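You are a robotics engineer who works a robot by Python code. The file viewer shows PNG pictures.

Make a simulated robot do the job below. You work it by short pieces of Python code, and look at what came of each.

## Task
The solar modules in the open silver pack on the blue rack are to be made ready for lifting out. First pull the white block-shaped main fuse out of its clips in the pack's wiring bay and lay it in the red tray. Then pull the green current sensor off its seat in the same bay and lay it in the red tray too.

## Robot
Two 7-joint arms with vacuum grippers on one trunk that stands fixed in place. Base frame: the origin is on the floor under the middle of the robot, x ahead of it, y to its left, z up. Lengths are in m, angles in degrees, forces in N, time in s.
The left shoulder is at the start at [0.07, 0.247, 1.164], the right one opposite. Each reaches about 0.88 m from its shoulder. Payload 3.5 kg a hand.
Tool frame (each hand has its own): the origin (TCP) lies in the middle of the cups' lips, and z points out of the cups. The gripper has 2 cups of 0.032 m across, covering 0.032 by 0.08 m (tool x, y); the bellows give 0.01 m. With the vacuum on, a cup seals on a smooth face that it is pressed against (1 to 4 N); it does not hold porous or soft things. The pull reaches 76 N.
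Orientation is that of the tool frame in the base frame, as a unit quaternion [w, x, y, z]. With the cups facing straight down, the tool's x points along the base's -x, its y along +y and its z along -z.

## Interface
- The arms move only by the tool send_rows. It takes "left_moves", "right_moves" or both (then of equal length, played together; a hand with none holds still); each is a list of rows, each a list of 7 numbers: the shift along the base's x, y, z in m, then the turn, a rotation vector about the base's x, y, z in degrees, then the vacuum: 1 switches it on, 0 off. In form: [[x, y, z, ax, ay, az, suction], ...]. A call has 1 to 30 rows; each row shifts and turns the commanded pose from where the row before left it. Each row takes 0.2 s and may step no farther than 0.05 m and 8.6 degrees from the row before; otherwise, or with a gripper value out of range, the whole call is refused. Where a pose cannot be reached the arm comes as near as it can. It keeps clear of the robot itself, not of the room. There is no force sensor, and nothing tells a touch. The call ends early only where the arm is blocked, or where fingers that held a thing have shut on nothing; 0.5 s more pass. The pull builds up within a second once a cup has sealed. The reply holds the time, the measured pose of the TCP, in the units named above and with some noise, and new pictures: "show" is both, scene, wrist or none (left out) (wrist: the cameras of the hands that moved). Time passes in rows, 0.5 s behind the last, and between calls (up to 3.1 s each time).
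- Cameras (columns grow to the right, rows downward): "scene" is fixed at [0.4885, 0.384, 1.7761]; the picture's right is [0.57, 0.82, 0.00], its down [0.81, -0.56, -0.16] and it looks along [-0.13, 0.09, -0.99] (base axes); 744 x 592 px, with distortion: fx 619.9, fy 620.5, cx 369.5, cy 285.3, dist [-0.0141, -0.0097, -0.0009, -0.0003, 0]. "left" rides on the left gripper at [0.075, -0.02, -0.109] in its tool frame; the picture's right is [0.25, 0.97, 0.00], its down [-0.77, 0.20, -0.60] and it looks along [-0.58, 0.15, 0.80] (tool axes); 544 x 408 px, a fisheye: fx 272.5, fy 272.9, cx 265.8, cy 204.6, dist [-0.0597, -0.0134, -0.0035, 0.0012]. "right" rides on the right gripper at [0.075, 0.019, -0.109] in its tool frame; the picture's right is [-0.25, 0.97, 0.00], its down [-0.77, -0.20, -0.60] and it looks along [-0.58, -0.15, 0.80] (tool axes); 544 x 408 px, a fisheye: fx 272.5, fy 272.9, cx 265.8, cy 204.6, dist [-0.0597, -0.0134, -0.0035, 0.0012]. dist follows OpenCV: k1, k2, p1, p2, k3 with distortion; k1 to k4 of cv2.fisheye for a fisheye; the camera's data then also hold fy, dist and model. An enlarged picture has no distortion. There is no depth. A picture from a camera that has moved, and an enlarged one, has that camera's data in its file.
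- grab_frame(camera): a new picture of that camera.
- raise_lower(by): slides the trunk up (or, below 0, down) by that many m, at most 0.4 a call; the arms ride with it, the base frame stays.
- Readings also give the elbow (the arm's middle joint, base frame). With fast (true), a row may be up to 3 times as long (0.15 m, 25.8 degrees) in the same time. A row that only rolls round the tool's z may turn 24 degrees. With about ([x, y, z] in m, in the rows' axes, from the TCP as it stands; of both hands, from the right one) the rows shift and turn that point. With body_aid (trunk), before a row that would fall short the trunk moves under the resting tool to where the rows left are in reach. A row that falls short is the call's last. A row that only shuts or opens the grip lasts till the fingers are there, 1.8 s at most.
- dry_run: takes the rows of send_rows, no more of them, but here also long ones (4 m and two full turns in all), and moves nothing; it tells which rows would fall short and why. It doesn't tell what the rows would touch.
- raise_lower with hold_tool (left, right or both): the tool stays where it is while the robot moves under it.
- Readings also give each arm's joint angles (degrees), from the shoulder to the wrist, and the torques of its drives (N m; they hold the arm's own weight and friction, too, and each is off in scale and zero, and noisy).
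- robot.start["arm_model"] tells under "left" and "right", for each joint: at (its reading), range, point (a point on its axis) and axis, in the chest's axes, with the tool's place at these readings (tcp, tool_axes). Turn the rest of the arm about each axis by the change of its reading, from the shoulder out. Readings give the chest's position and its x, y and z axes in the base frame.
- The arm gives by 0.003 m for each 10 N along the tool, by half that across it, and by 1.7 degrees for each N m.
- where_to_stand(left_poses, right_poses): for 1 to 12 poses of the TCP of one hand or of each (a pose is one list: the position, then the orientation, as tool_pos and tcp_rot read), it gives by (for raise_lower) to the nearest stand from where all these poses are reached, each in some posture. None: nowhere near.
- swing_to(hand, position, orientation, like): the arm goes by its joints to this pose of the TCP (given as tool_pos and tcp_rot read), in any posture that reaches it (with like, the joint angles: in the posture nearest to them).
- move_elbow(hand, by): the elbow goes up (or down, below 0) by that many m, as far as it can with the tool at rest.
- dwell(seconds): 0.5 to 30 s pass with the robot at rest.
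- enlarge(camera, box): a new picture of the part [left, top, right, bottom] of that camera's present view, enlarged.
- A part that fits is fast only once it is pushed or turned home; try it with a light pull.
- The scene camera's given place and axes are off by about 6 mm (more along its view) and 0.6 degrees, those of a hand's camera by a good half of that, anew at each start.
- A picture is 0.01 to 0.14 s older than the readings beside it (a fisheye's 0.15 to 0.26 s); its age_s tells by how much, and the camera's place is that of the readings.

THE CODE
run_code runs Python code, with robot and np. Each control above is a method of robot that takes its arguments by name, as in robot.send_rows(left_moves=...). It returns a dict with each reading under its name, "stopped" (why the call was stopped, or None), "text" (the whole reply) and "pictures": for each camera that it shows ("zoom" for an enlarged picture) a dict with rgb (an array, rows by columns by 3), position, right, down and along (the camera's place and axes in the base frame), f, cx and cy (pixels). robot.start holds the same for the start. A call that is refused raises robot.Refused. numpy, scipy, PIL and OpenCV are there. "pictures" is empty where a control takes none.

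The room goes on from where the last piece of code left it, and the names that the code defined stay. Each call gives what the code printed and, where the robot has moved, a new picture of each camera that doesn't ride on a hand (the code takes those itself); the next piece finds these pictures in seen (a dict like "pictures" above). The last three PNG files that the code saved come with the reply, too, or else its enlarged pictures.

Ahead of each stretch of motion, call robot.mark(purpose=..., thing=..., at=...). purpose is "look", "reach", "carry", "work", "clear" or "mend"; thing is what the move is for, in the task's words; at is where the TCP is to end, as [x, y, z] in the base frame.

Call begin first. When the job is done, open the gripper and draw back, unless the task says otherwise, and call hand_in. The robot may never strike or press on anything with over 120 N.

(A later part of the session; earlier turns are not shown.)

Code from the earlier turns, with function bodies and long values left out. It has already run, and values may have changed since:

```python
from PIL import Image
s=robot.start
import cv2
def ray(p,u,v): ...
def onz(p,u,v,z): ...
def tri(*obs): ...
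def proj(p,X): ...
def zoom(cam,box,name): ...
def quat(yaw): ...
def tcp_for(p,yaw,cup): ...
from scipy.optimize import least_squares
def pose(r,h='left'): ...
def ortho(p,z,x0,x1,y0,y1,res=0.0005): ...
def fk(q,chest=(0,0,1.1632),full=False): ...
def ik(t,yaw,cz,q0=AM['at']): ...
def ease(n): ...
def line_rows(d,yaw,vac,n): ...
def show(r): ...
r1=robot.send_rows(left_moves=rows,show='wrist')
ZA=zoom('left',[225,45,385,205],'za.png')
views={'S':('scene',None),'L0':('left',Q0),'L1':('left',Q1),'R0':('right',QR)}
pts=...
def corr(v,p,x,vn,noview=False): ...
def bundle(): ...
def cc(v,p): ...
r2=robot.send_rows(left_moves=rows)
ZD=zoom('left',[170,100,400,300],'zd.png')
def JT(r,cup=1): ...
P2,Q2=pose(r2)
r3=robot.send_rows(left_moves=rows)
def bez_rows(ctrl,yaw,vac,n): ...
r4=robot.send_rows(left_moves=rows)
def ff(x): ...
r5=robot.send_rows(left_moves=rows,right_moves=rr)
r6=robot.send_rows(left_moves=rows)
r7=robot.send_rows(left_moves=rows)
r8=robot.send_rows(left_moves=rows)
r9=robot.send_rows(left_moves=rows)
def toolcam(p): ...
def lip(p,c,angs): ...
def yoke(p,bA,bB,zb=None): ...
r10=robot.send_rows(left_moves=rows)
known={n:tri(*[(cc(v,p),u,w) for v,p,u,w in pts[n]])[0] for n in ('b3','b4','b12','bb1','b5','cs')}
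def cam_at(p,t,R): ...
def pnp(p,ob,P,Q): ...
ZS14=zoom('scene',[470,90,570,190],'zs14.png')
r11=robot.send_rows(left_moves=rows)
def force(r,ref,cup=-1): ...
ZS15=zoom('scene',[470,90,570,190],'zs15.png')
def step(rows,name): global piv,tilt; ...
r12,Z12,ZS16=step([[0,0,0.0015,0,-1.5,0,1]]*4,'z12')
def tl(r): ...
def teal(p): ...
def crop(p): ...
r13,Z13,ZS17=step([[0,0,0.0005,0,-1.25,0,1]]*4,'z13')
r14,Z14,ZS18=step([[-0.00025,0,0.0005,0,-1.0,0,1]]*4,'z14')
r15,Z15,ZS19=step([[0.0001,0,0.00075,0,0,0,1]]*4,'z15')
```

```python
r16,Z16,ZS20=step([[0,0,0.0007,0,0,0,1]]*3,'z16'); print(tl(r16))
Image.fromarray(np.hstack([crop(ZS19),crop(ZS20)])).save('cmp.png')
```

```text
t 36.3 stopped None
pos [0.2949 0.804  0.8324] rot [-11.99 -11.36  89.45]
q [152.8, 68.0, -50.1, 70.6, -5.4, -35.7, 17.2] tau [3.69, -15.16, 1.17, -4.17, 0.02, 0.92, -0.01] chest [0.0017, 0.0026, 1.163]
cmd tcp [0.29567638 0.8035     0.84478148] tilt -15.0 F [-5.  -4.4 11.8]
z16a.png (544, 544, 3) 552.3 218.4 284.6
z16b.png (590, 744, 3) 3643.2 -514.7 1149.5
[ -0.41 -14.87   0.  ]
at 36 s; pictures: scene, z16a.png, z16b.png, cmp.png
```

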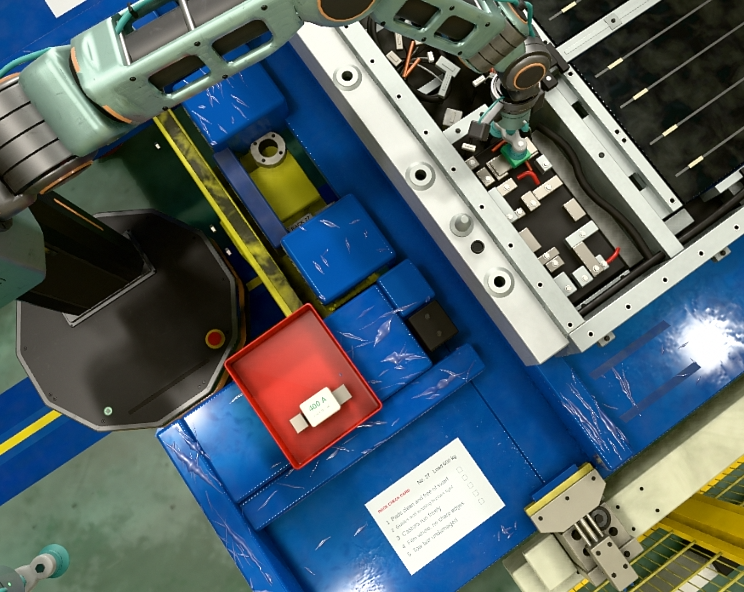

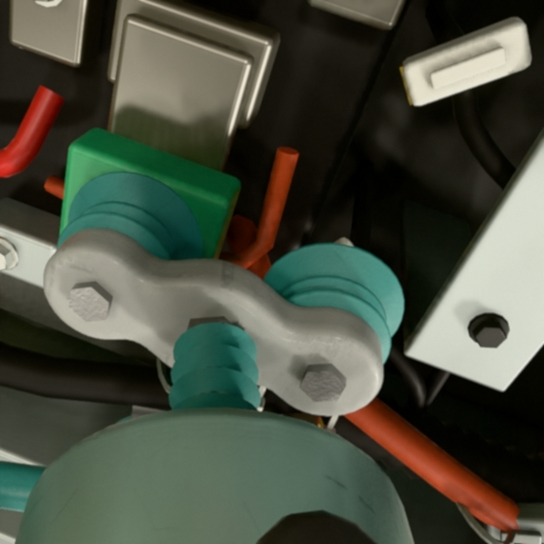

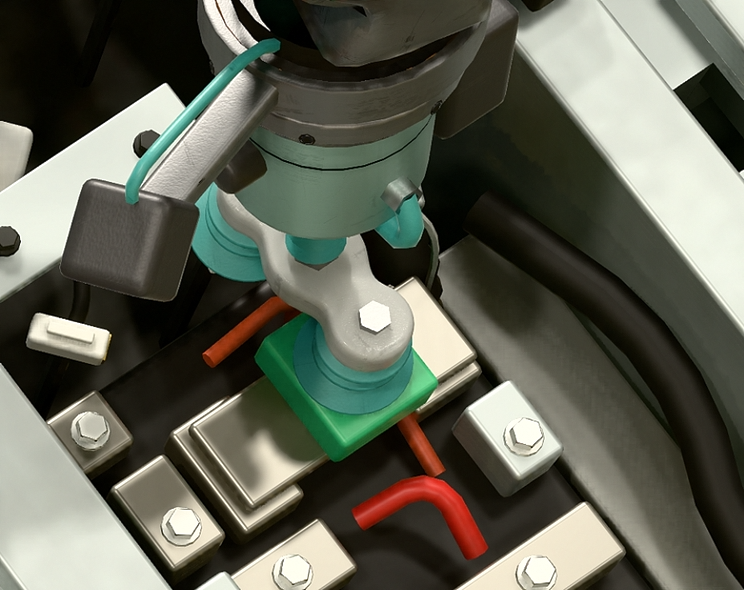

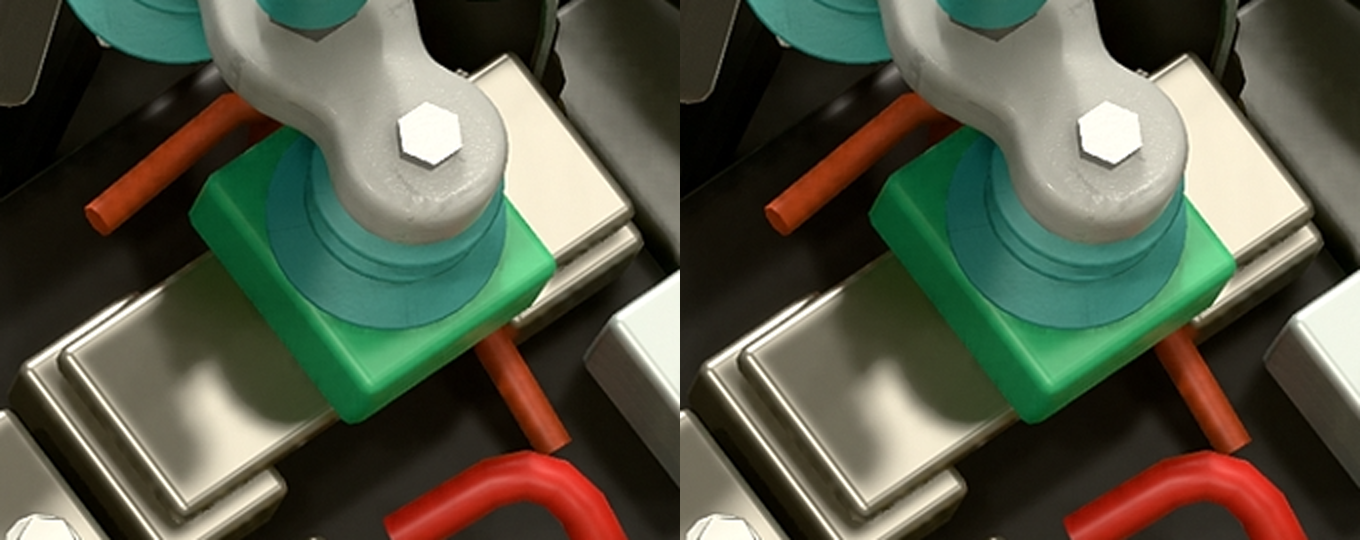

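```python
def grav_basis(r):
    tcp,Rt,p,a=fk(r['left_joint angles'],r['chest position'],True)
    cs=[((p[1]+p[3])/2,3),(p[3],3),((p[3]+p[4])/2,4),(p[5],5),(tcp+Rt.apply([0,0,-0.1]),7)]
    return np.array([[np.cross(a[i],c-p[i])[2]*9.81 if i<n else 0 for c,n in cs] for i in range(7)])
free=[s,r1,r6,r7,r9,r10]
W=np.array([1,1,1.5,1.5,8,8,8.])
def gf(x): return np.r_[np.concatenate([((grav_basis(r)@x[:5])*(1+x[5:12])+x[12:19]-r['left_joint torques'])*W/0.5 for r in free]),x[5:12]/0.06,x[12:19]*W/0.8,(x[:5]-1)/2]
g=least_squares(gf,np.r_[np.ones(5),np.zeros(14)]); print(np.round(g.x,2),np.abs(g.fun).max())
def force2(r,cup):
    dt=(np.array(r['left_joint torques'])-g.x[12:19])/(1+g.x[5:12])-grav_basis(r)@g.x[:5]
    return np.round(np.linalg.lstsq(JT(r,cup)*W[:,None],-dt*W,rcond=None)[0],1)
for n,r,c in [('r2',r2,1),('r3',r3,1),('r4',r4,1),('r5',r5,1),('r8',r8,1),('r11',r11,-1),('r12',r12,-1),('r13',r13,-1),('r14',r14,-1),('r15',r15,-1),('r16',r16,-1)]: print(n,force2(r,c))
print(r16['text'])
```

```text
[ 0.96  0.92  1.95  0.94  0.81 -0.01 -0.02  0.04 -0.   -0.    0.   -0.
 -0.12 -0.86  0.29 -0.38 -0.1  -0.08 -0.13] 1.4434198843827464
r2 [-3.8 -7.5 40.6]
r3 [ 1.8  2.  37.3]
r4 [ 2.6  1.9 33.9]
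r5 [ 0.2 -2.  40.5]
r8 [-1.1 -1.8 44.4]
r11 [-3.8 -1.3 47.1]
r12 [-2.5 -2.3 33.8]
r13 [-3.8 -2.9 30.8]
r14 [-4.6 -2.8 24.5]
r15 [-4.1 -3.9 17.1]
r16 [-5.  -5.4 16.3]
time_s: 36.3
left_tool_pos: [0.2949, 0.804, 0.8324]
left_tcp_rot: [0.089, -0.701, 0.701, -0.094]
left_joint angles: [152.8, 68.0, -50.1, 70.6, -5.4, -35.7, 17.2]
left_joint torques: [3.69, -15.16, 1.17, -4.17, 0.02, 0.92, -0.01]
left_elbow: [0.1408, 0.5863, 1.2504]
right_tool_pos: [0.4496, 0.0055, 1.118]
right_tcp_rot: [-0.001, 0.001, 1.0, -0.001]
right_joint angles: [140.8, 3.1, 64.4, 99.4, 58.5, -46.4, 7.9]
right_joint torques: [13.61, 5.12, 4.47, -6.17, -0.01, 0.06, 0.09]
right_elbow: [0.3065, -0.2373, 1.4308]
left joints allow a turn about the tool's z of: [250.0, -170.0]
trunk travel left (down, up): [-0.659, 0.181]
chest position: [0.0017, 0.0026, 1.163]
chest axes: [[1.0, 0.0, -0.001], [0.0, 1.0, -0.0027], [0.001, 0.0027, 1.0]]
at 36 s; pictures: none, as the robot has not moved
```

```python
r17,Z17,ZS21=step([[0,-0.0001,0.0008,0,0,0,1]]*5,'z17'); print(tl(r17),force2(r17,-1))
Image.fromarray(np.hstack([crop(ZS20),crop(ZS21)])).save('cmp.png')
```

```text
t 37.5 stopped None
pos [0.2936 0.804  0.8334] rot [-11.99 -11.22  89.54]
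q [153.1, 67.7, -50.5, 71.0, -5.4, -35.6, 17.3] tau [5.59, -19.34, 1.98, -5.78, -0.29, 0.44, -0.05] chest [0.0006, 0.0049, 1.1621]
cmd tcp [0.29567638 0.803      0.84878148] tilt -15.0 F [-1.6 -1.7  0.4]
z17a.png (544, 544, 3) 552.3 218.4 284.6
z17b.png (590, 744, 3) 3643.2 -514.7 1149.5
[ -0.49 -14.78   0.08] [-1.4 -2.6  4.7]
at 38 s; pictures: scene, z17a.png, z17b.png, cmp.png
```

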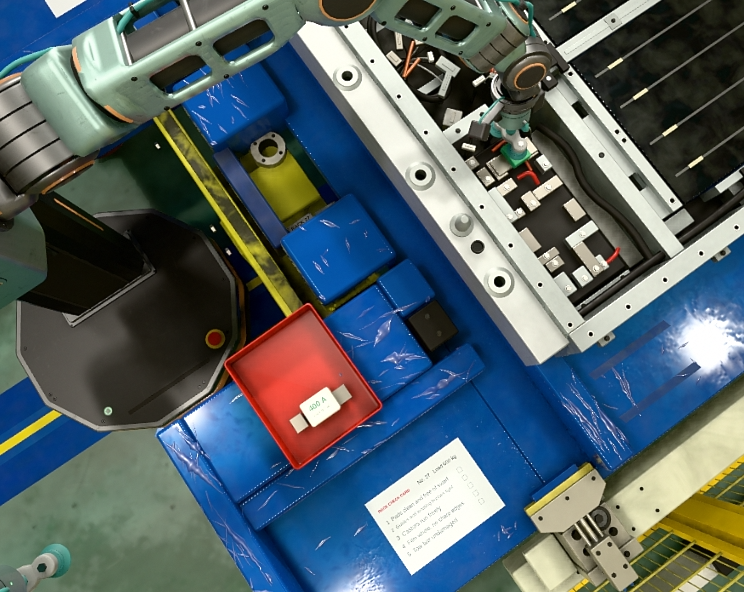

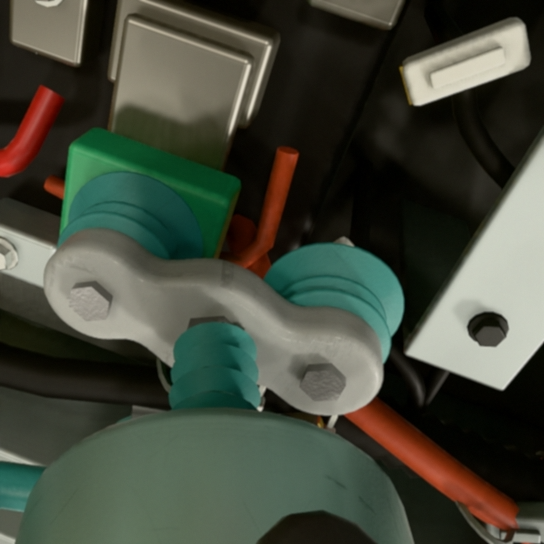

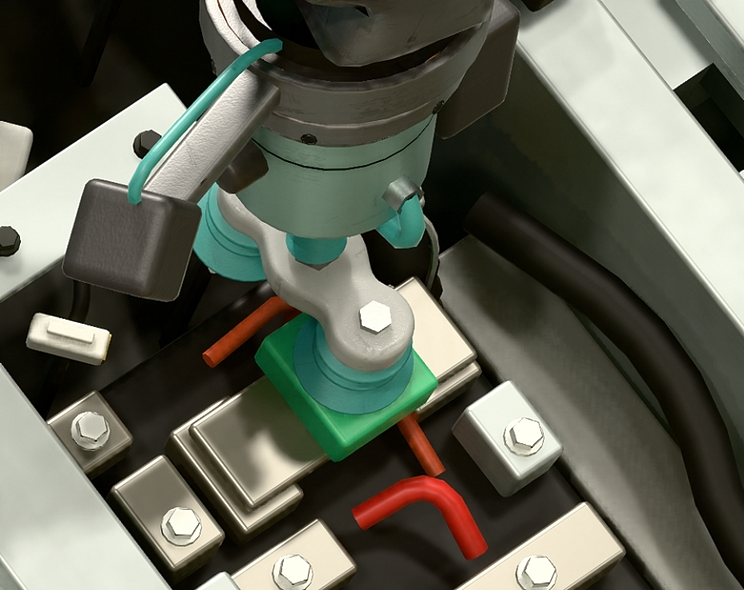

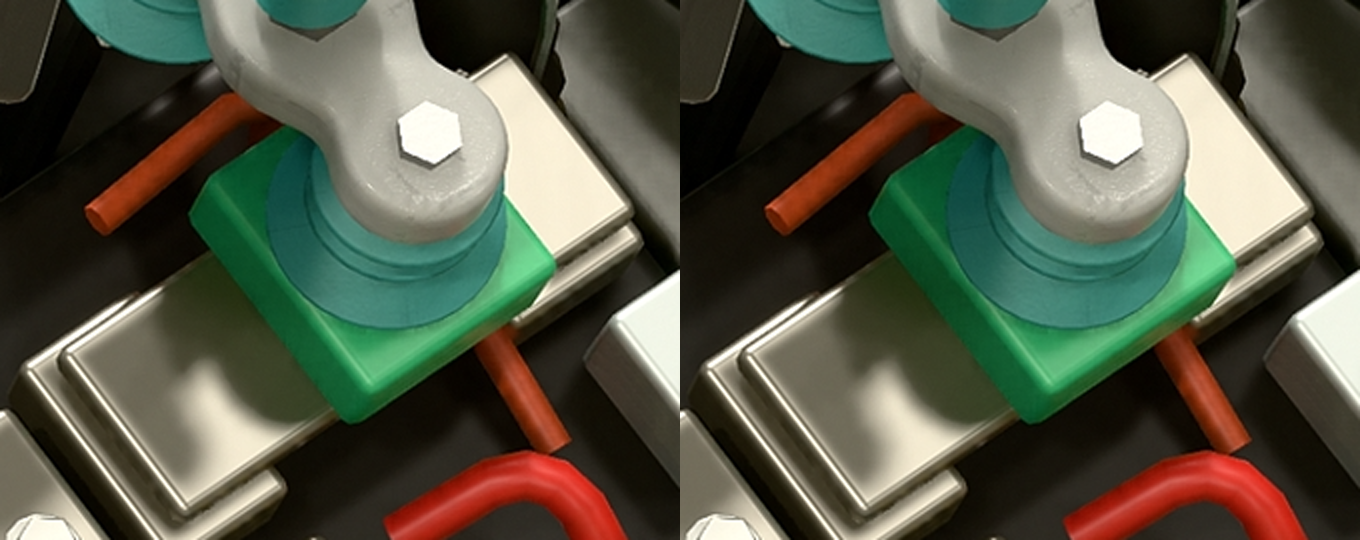

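```python
def shift(a,b,box):
    x0,y0,x1,y1=box; A=cv2.cvtColor(a['rgb'],cv2.COLOR_RGB2GRAY).astype('f4'); B=cv2.cvtColor(b['rgb'],cv2.COLOR_RGB2GRAY).astype('f4')
    w=np.array([[1,0,x0],[0,1,y0]],'f4'); _,w=cv2.findTransformECC(A[y0:y1,x0:x1],B,w,cv2.MOTION_TRANSLATION,(3,100,1e-6),None,3); return np.round(w[:,2]-[x0,y0],2)
for n,b in [('11',ZS15),('12',ZS16),('13',ZS17),('14',ZS18),('15',ZS19),('16',ZS20),('17',ZS21)]:
    print(n,'green',shift(ZS14,b,(315,435,365,470)),'blade-',shift(ZS14,b,(240,490,268,512)),'blade+',shift(ZS14,b,(455,335,485,360)),'ref',shift(ZS14,b,(490,400,570,500)))
a=zoom('left',[175,95,285,205],'c1.png'); b=zoom('scene',[492,128,548,180],'c2.png')
Image.fromarray(robot.grab_frame(camera='left')['pictures']['left']['rgb']).resize((1088,816)).save('c3.png')
```

```text
11 green [ 1.53 -0.17] blade- [-0.09 -0.11] blade+ [0. 0.] ref [-0.04  0.01]
12 green [ 1.5  -0.11] blade- [-0.21 -0.24] blade+ [0.08 0.02] ref [-0.04  0.  ]
13 green [ 0.63 -0.12] blade- [-0.94 -1.31] blade+ [-0.01 -0.03] ref [-0.05  0.02]
14 green [ 0.48 -0.19] blade- [-0.93 -1.64] blade+ [-0.05 -0.08] ref [-0.05  0.  ]
15 green [ 0.45 -0.18] blade- [-0.97 -1.65] blade+ [-0.05 -0.03] ref [-0.05  0.  ]
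16 green [ 0.5  -0.19] blade- [-0.9  -1.66] blade+ [-0.06 -0.02] ref [-0.05 -0.  ]
17 green [ 0.52 -0.13] blade- [-0.95 -1.61] blade+ [-0.05 -0.05] ref [-0.05  0.01]
c1.png (544, 544, 3) 1197.9 451.3 542.0
c2.png (590, 744, 3) 7024.0 -1336.5 1782.7
at 38 s; pictures: c1.png, c2.png, c3.png
```

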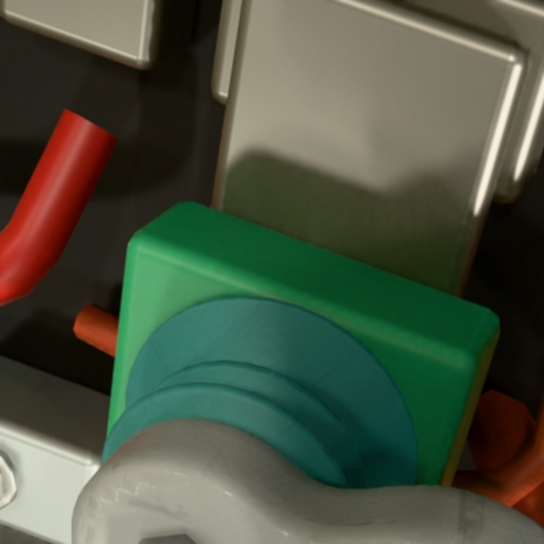

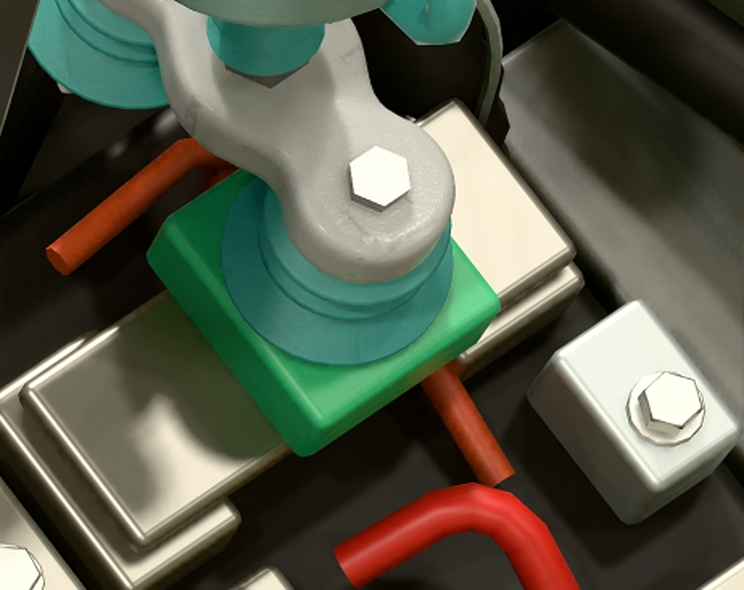

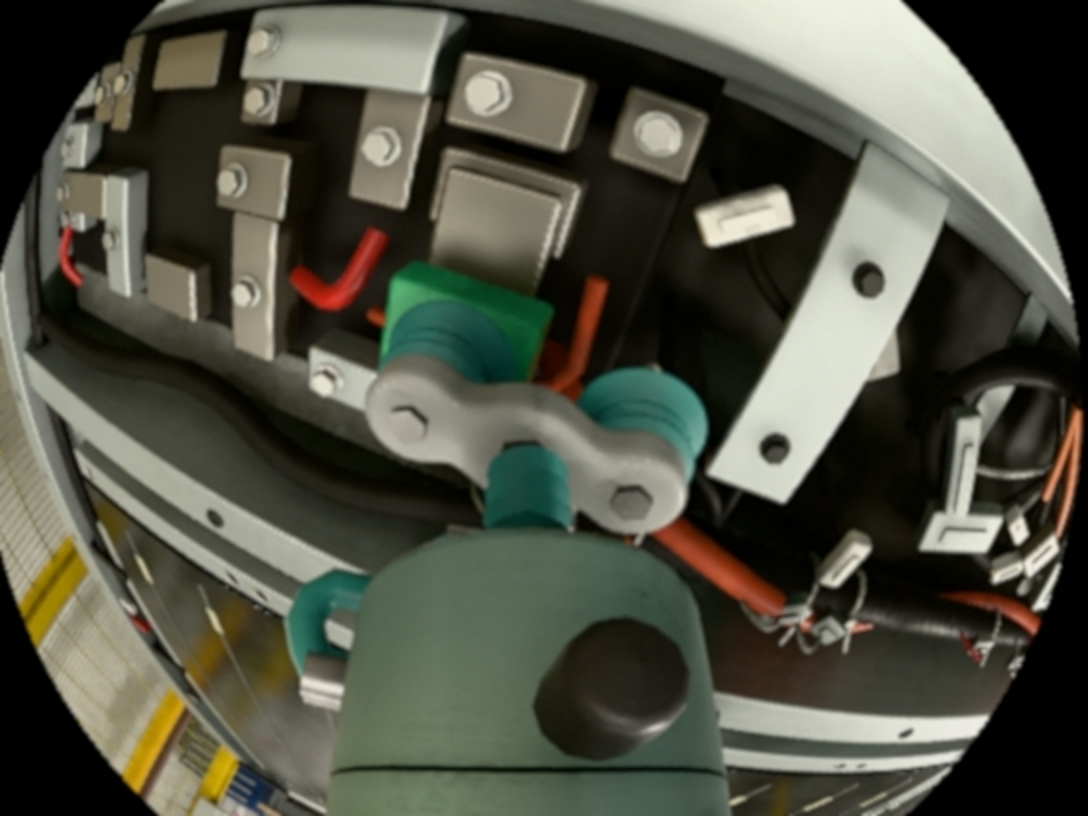

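```python
for n in ('b6','b7','b8','b9','b10'): known[n]=tri(*[(cc(v,p),u,w) for v,p,u,w in pts[n]])[0]
Pt,Qt=pnp(ZD,[('b7',208,122),('b6',368,24),('b9',21,177),('b10',425,336),('b8',101,143)],P2,Q2); print(Pt,P2)
q=cam_at(ZD,Pt,Qt)
M={'pn':onz(cc('L1',ZA),423,249,0.8165),'pf':onz(cc('L1',ZA),436,340,0.8165),'lab':onz(cc('L1',ZA),319,291,0.837)}
for n,uv in [('pn',(503,149)),('pf',(508,231)),('lab',(384,210))]: print(n,np.round(proj(q,M[n]),1),uv)
print(tri((q,384,210),(cc('L1',ZA),319,291)))
for r in (r2,r3,r5,r8,r11,r17): print(r['chest position'],r['chest axes'][2])
ZT=zoom('scene',[275,365,365,445],'zt.png')
```

```text
[-0.6  0.4  0.4 -0.8  0.5 -1.  -0.7  0.4  0.1  1.2  0.  -0.1 -0.4  0.2
 -0.2 -0.6]
[0.42751892 0.76816878 0.83420381] [0.4274 0.7685 0.8353]
pn [502.4 150.1] (503, 149)
pf [510.3 241.8] (508, 231)
lab [385.2 213.3] (384, 210)
(array([0.42669741, 0.8074834 , 0.83376189]), [3.9210501753456524e-05, 3.9210501753336856e-05])
[-0.0005, -0.0008, 1.1621] [-0.0005, -0.0009, 1.0]
[0.0004, 0.0005, 1.1638] [0.0003, 0.0005, 1.0]
[-0.0008, -0.0002, 1.1627] [-0.0004, -0.0006, 1.0]
[0.0009, -0.0005, 1.1624] [-0.0004, -0.0006, 1.0]
[0.0003, -0.0016, 1.1627] [-0.0004, -0.001, 1.0]
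[0.0006, 0.0049, 1.1621] [0.0016, 0.0041, 1.0]
zt.png (590, 744, 3) 4560.8 736.5 -586.4
at 38 s; pictures: zt.png
```

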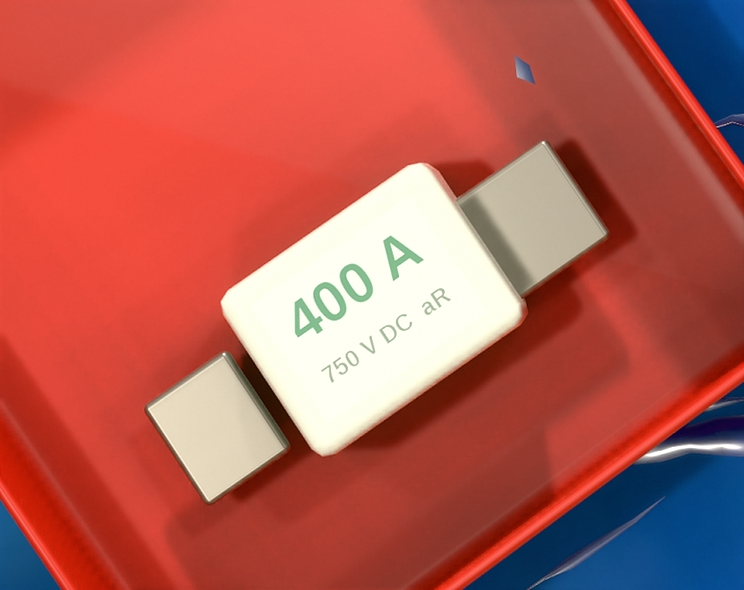

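```python
r18,Z18,ZS22=step([[0,0,0.0005,0,0,0,1]]*10,'z18'); print(tl(r18),force2(r18,-1),r18['chest axes'][2])
```

```text
t 40.5 stopped None
pos [0.2959 0.8031 0.8528] rot [-12.12 -11.87  89.34]
q [155.1, 66.2, -52.5, 71.4, -6.0, -36.7, 17.9] tau [-2.18, -4.26, -2.25, 4.13, 1.32, -0.81, -0.15] chest [-0.0002, -0.0008, 1.1624]
cmd tcp [0.29567638 0.803      0.85378148] tilt -15.0 F [-2.1  2.4 30. ]
z18a.png (544, 544, 3) 552.3 218.4 284.6
z18b.png (590, 744, 3) 3643.2 -514.7 1149.5
[ -0.16 -15.29  -0.08] [-3.   1.2 36.2] [0.0001, 0.0002, 1.0]
at 41 s; pictures: scene, z18a.png, z18b.png
```

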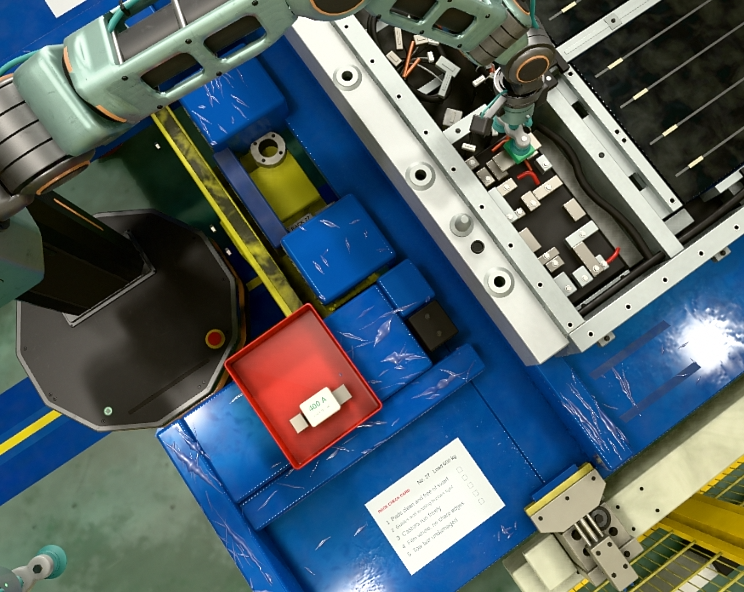

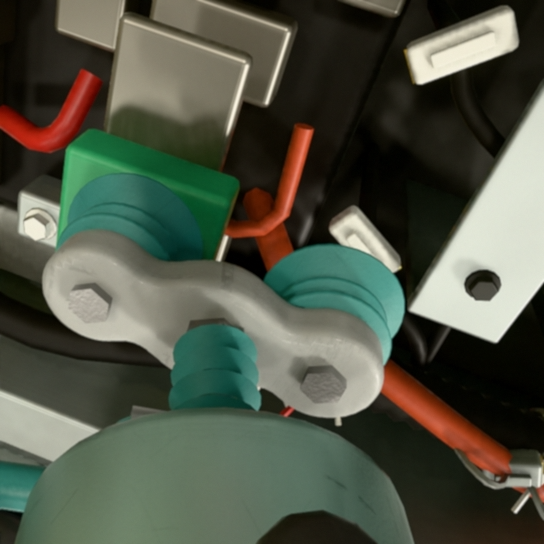

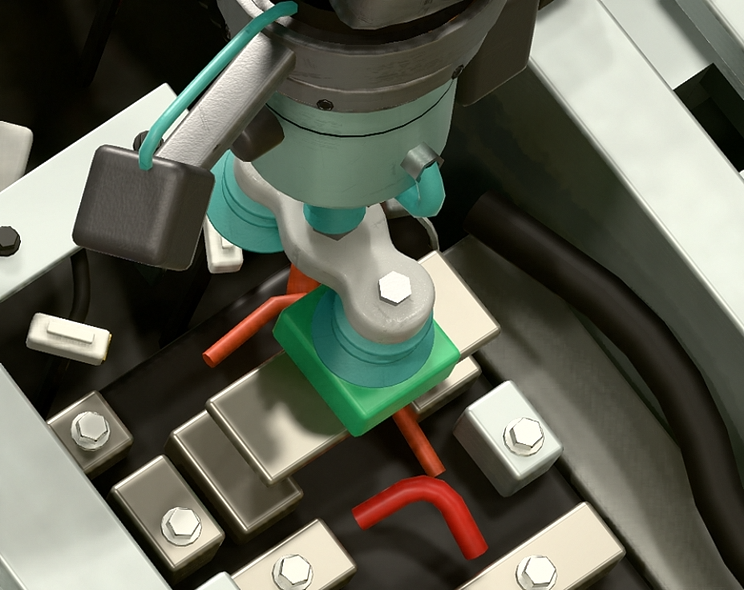

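```python
cmd=np.array([0.2957,0.803,0.8535])
TS=np.array([0.401-0.0205,0.310,0.700]); H5=TS+[0,0,0.045]
rows,Wp=bez_rows([cmd,cmd+[0,0,0.12],[0.31,0.70,0.96],[H5[0],H5[1]+0.05,0.97],H5+[0,0,0.10],H5],0,1,24)
print(np.round(Wp,3),np.linalg.norm(np.diff(Wp,axis=0),axis=1).max()); print(robot.dry_run(left_moves=rows+[[0,0,-0.05,0,0,0,1]])['text'])
```

```text
[[0.296 0.803 0.854]
 [0.296 0.803 0.856]
 [0.296 0.803 0.865]
 [0.296 0.801 0.878]
 [0.297 0.795 0.896]
 [0.299 0.781 0.915]
 [0.303 0.758 0.93 ]
 [0.309 0.728 0.939]
 [0.315 0.693 0.945]
 [0.321 0.656 0.947]
 [0.329 0.616 0.946]
 [0.336 0.575 0.943]
 [0.344 0.534 0.936]
 [0.351 0.493 0.927]
 [0.358 0.454 0.915]
 [0.364 0.417 0.899]
 [0.37  0.384 0.881]
 [0.374 0.357 0.859]
 [0.377 0.336 0.835]
 [0.379 0.322 0.811]
 [0.38  0.315 0.788]
 [0.38  0.311 0.77 ]
 [0.38  0.31  0.756]
 [0.38  0.31  0.748]
 [0.38  0.31  0.745]] 0.042452407847625
every row is in reach
at 41 s; pictures: scene
```

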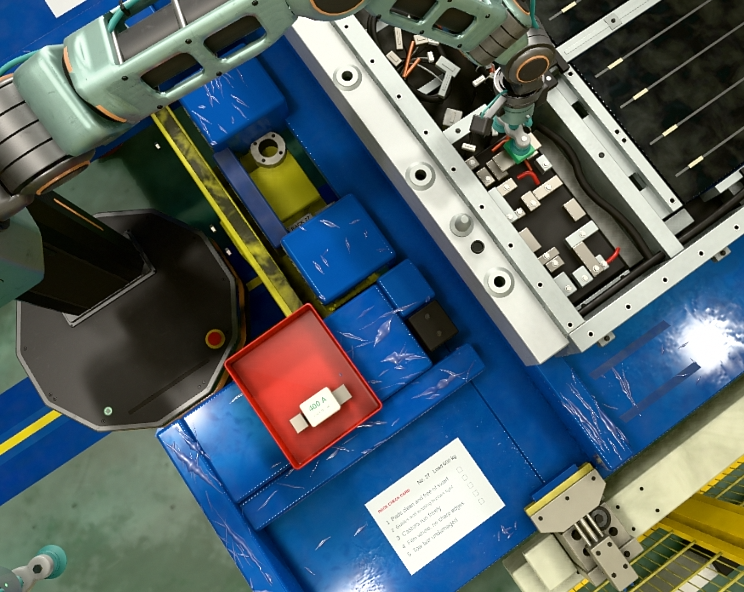

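```python
robot.mark(purpose='carry',thing='green current sensor',at=[float(x) for x in TS])
r19=robot.send_rows(left_moves=rows); show(r19); cmd=H5.copy(); print(cmd,tl(r19),force2(r19,-1),r19['left_elbow'])
P19,Q19=pose(r19); views['L19']=('left',Q19)
Z19=zoom('left',[170,100,400,300],'z19a.png')
L19=robot.grab_frame(camera='left')['pictures']['left']
Rr=robot.grab_frame(camera='right')['pictures']['right']; u,v=proj(Rr,[0.40,0.31,0.72]); print(u,v)
ZR6=zoom('right',[int(u-45),max(0,int(v-45)),int(u+45),max(0,int(v-45))+90],'z19r.png')
ZS23=zoom('scene',[205,285,405,485],'z19s.png')
```

```text
t 45.9 stopped None
pos [0.3796 0.3084 0.746 ] rot [-11.99 -11.74  89.43]
q [109.9, 10.8, -7.9, 128.7, -8.5, 33.7, 73.9] tau [4.54, -1.64, 0.25, -0.21, 0.3, -2.16, -0.17] chest [0.0003, -0.0012, 1.1628]
[0.3805 0.31   0.745 ] [ -0.16 -15.11   0.  ] [-2.2  0.7 36.5] [0.4116, 0.3186, 1.2552]
z19a.png (544, 544, 3) 552.3 218.4 284.6
408.7630310697165 30.342142672692404
z19r.png (544, 544, 3) 313.3 -128.2 671.8
z19s.png (590, 744, 3) 1824.6 562.3 0.6
at 46 s; pictures: scene, z19a.png, z19r.png, z19s.png
```

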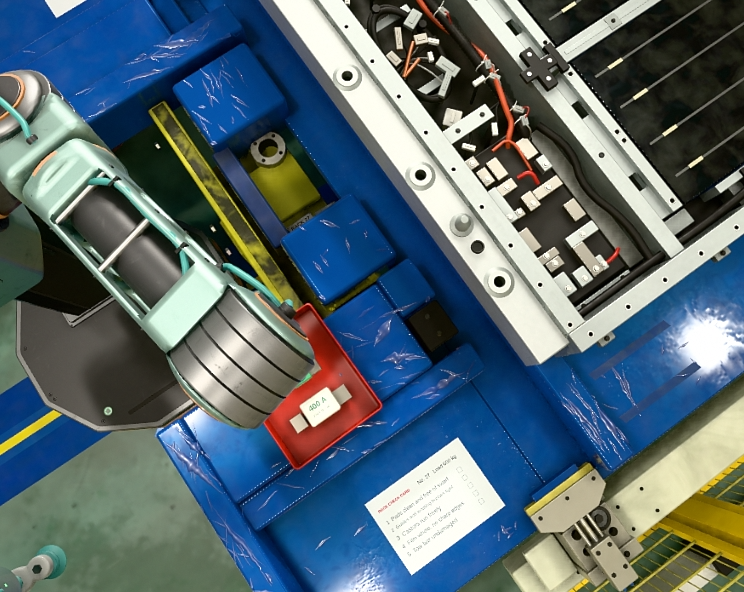

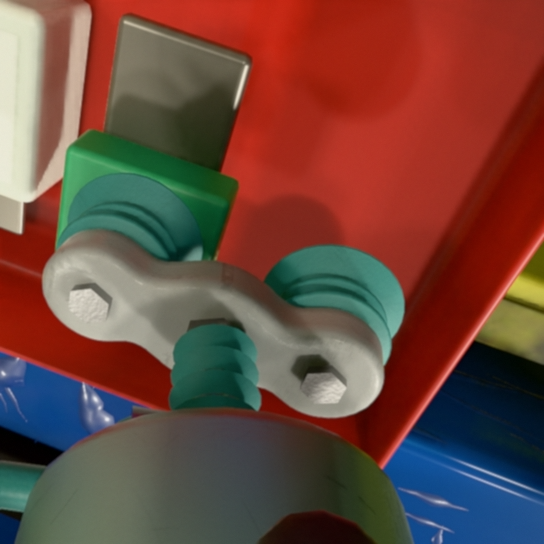

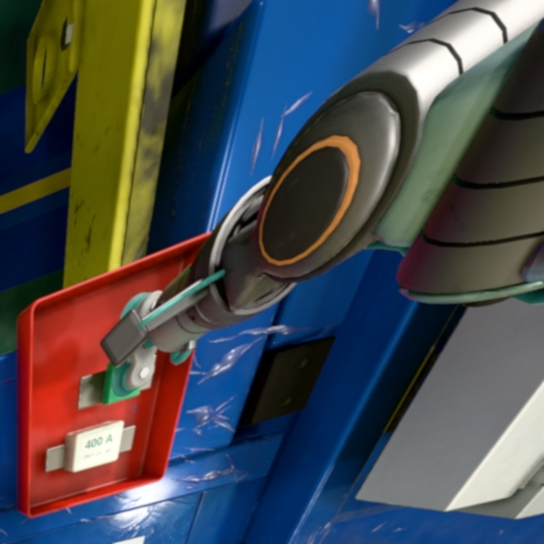

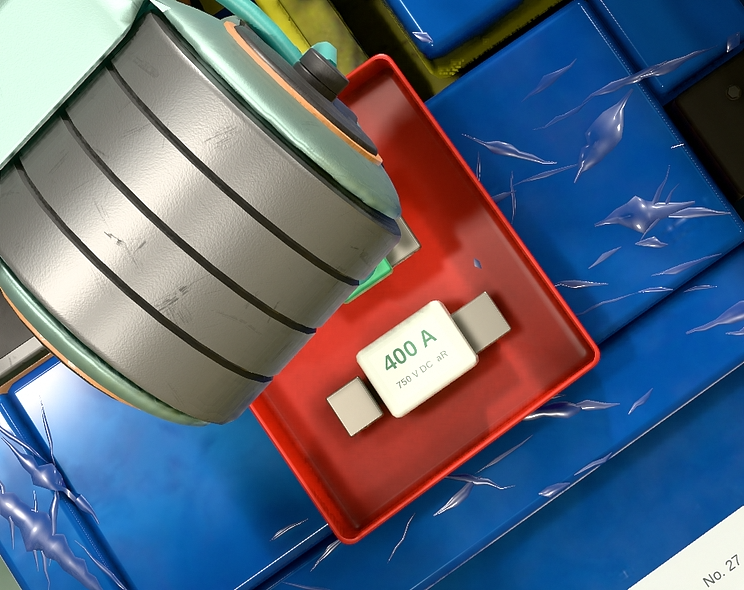

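```python
TS=np.array([H5[0],H5[1],0.695])
ez=np.array([0,0.1,0.36,0.66,0.85,0.95,1])
rows=[[0,0,float((TS[2]-H5[2])*k),0,0,0,1] for k in np.diff(ez)]
robot.mark(purpose='carry',thing='green current sensor',at=[float(x) for x in TS])
r20=robot.send_rows(left_moves=rows); show(r20); cmd=TS.copy(); print(cmd,tl(r20),force2(r20,-1))
Z20=zoom('left',[170,100,400,300],'z20a.png')
ZR7=zoom('right',[375,5,430,60],'z20r.png')
```

```text
t 47.5 stopped None
pos [0.3788 0.3094 0.7004] rot [-12.13 -12.13  89.49]
q [101.7, 11.2, -6.2, 122.3, -8.6, 35.7, 74.2] tau [0.6, -1.91, 0.2, 0.24, 0.61, -3.2, -0.07] chest [-0.0016, -0.0002, 1.1633]
[0.3805 0.31   0.695 ] [ -0.   -15.45   0.08] [-0.9  0.8 47.5]
z20a.png (544, 544, 3) 552.3 218.4 284.6
z20r.png (544, 544, 3) 853.3 -392.2 1100.8
at 48 s; pictures: scene, z20a.png, z20r.png
```

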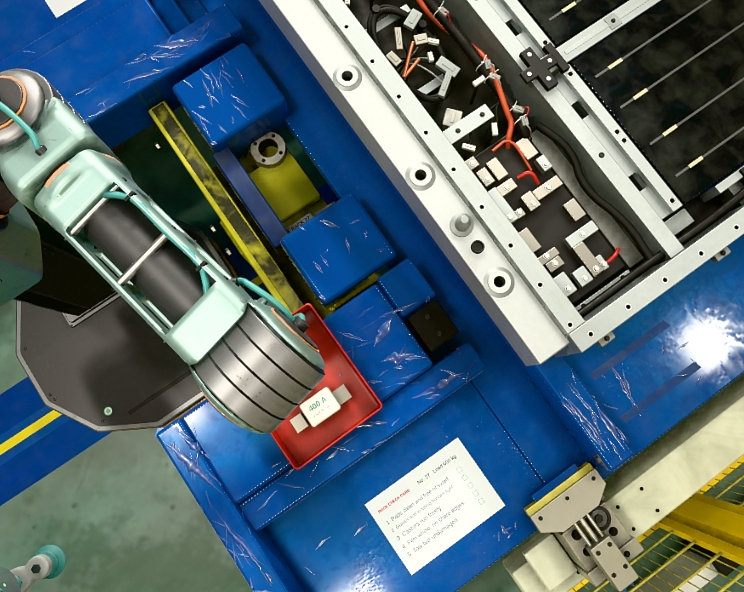

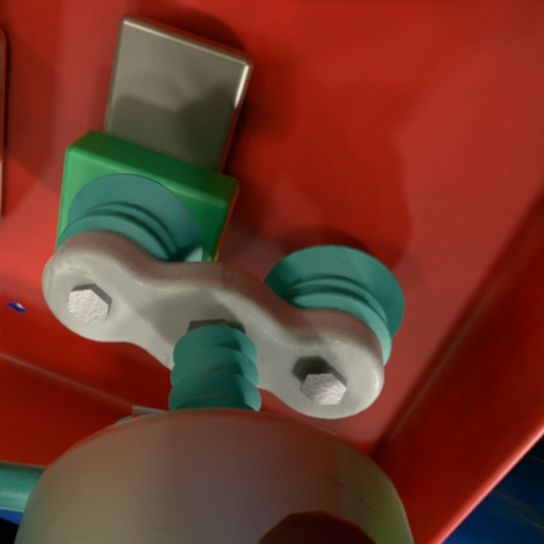

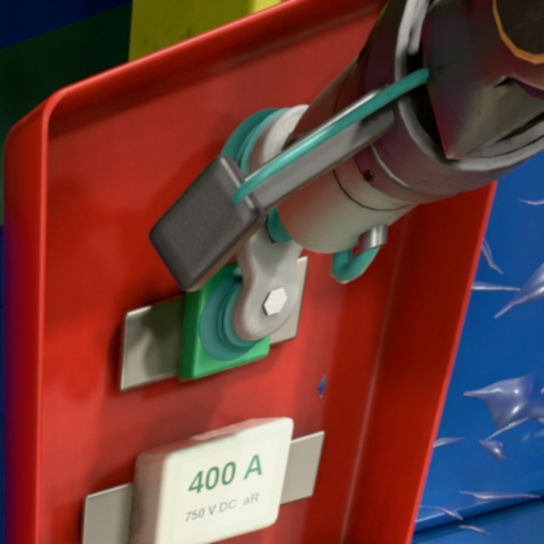

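```python
dz=[0.001,0.001,0.002,0.005,0.014,0.028,0.04,0.04,0.03,0.016,0.005]
ay=[0,0,0,0,0,2,3.5,4,3,2,0.5]
rows=[[0,0,z_,0,a,0,0] for z_,a in zip(dz,ay)]; cmd=cmd+[0,0,sum(dz)]
print(robot.dry_run(left_moves=rows)['text'])
robot.mark(purpose='clear',thing='green current sensor',at=[float(x) for x in cmd])
r21=robot.send_rows(left_moves=rows); show(r21); print(cmd,force2(r21,-1))
a=zoom('left',[120,10,340,200],'f1.png')
b=zoom('right',[365,0,445,85],'f2.png')
c=zoom('scene',[450,110,650,310],'f3.png')
```

```text
every row is in reach
t 50.3 stopped None
pos [0.3797 0.3104 0.8787] rot [ 0.13  0.   89.92]
q [136.4, 4.3, -11.2, 133.5, -4.5, -2.9, 79.1] tau [14.34, -3.35, -0.03, -1.82, -0.16, -0.08, -0.12] chest [-0.0, -0.0, 1.1636]
[0.3805 0.31   0.877 ] [-0.1  0.3 -0.3]
f1.png (544, 544, 3) 447.1 380.0 528.9
f2.png (544, 544, 3) 553.2 -206.2 824.1
f3.png (590, 744, 3) 1823.1 -161.0 516.8
at 50 s; pictures: scene, f1.png, f2.png, f3.png
```

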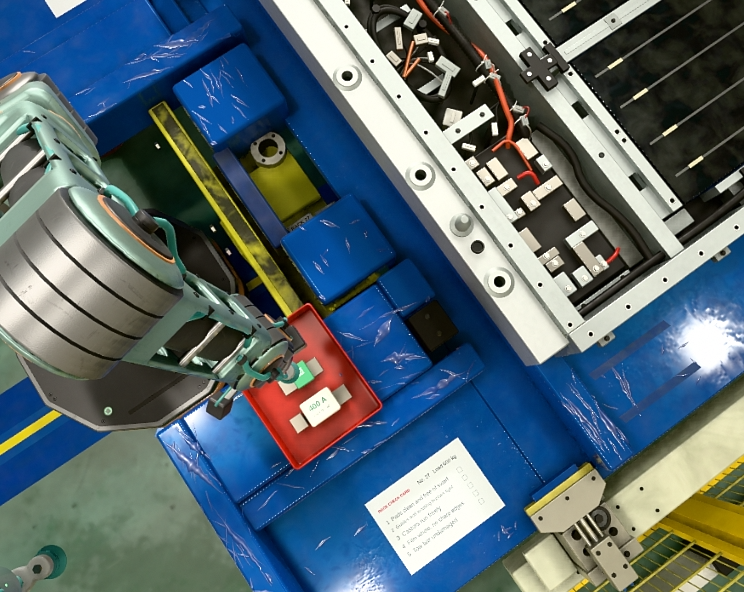

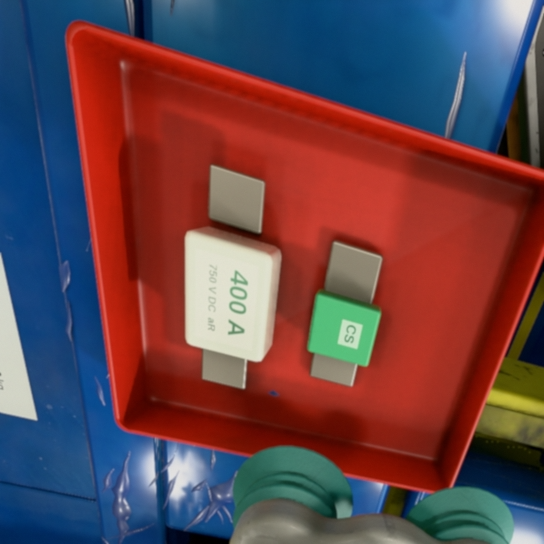

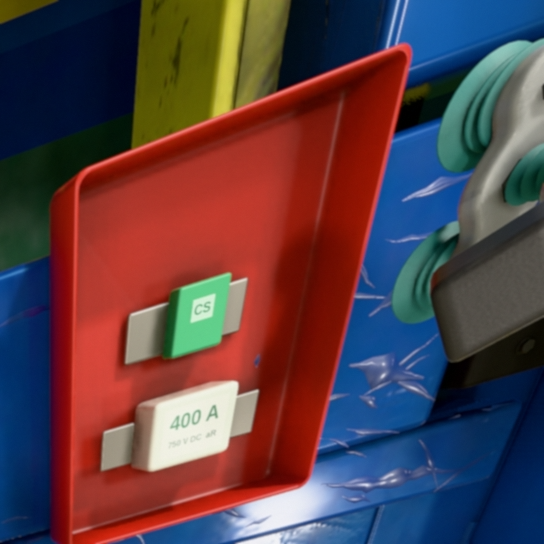

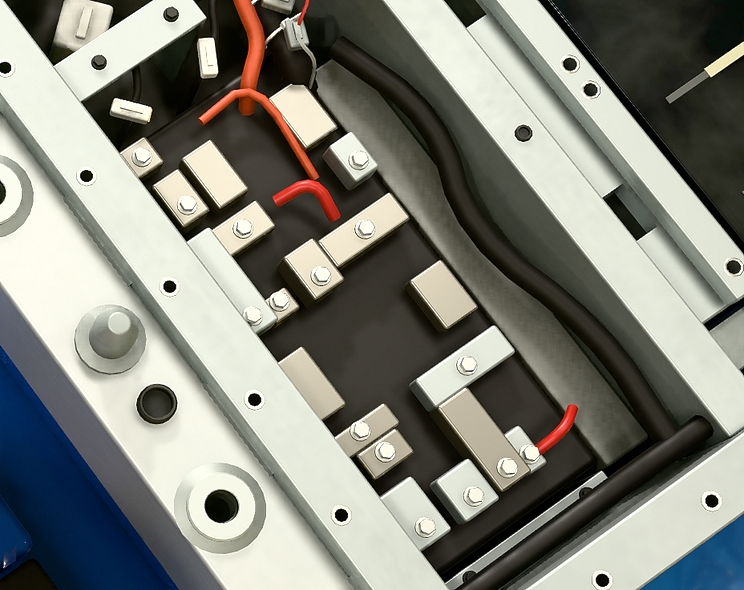

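Request:
hand_in()

```text
Handed in.
```

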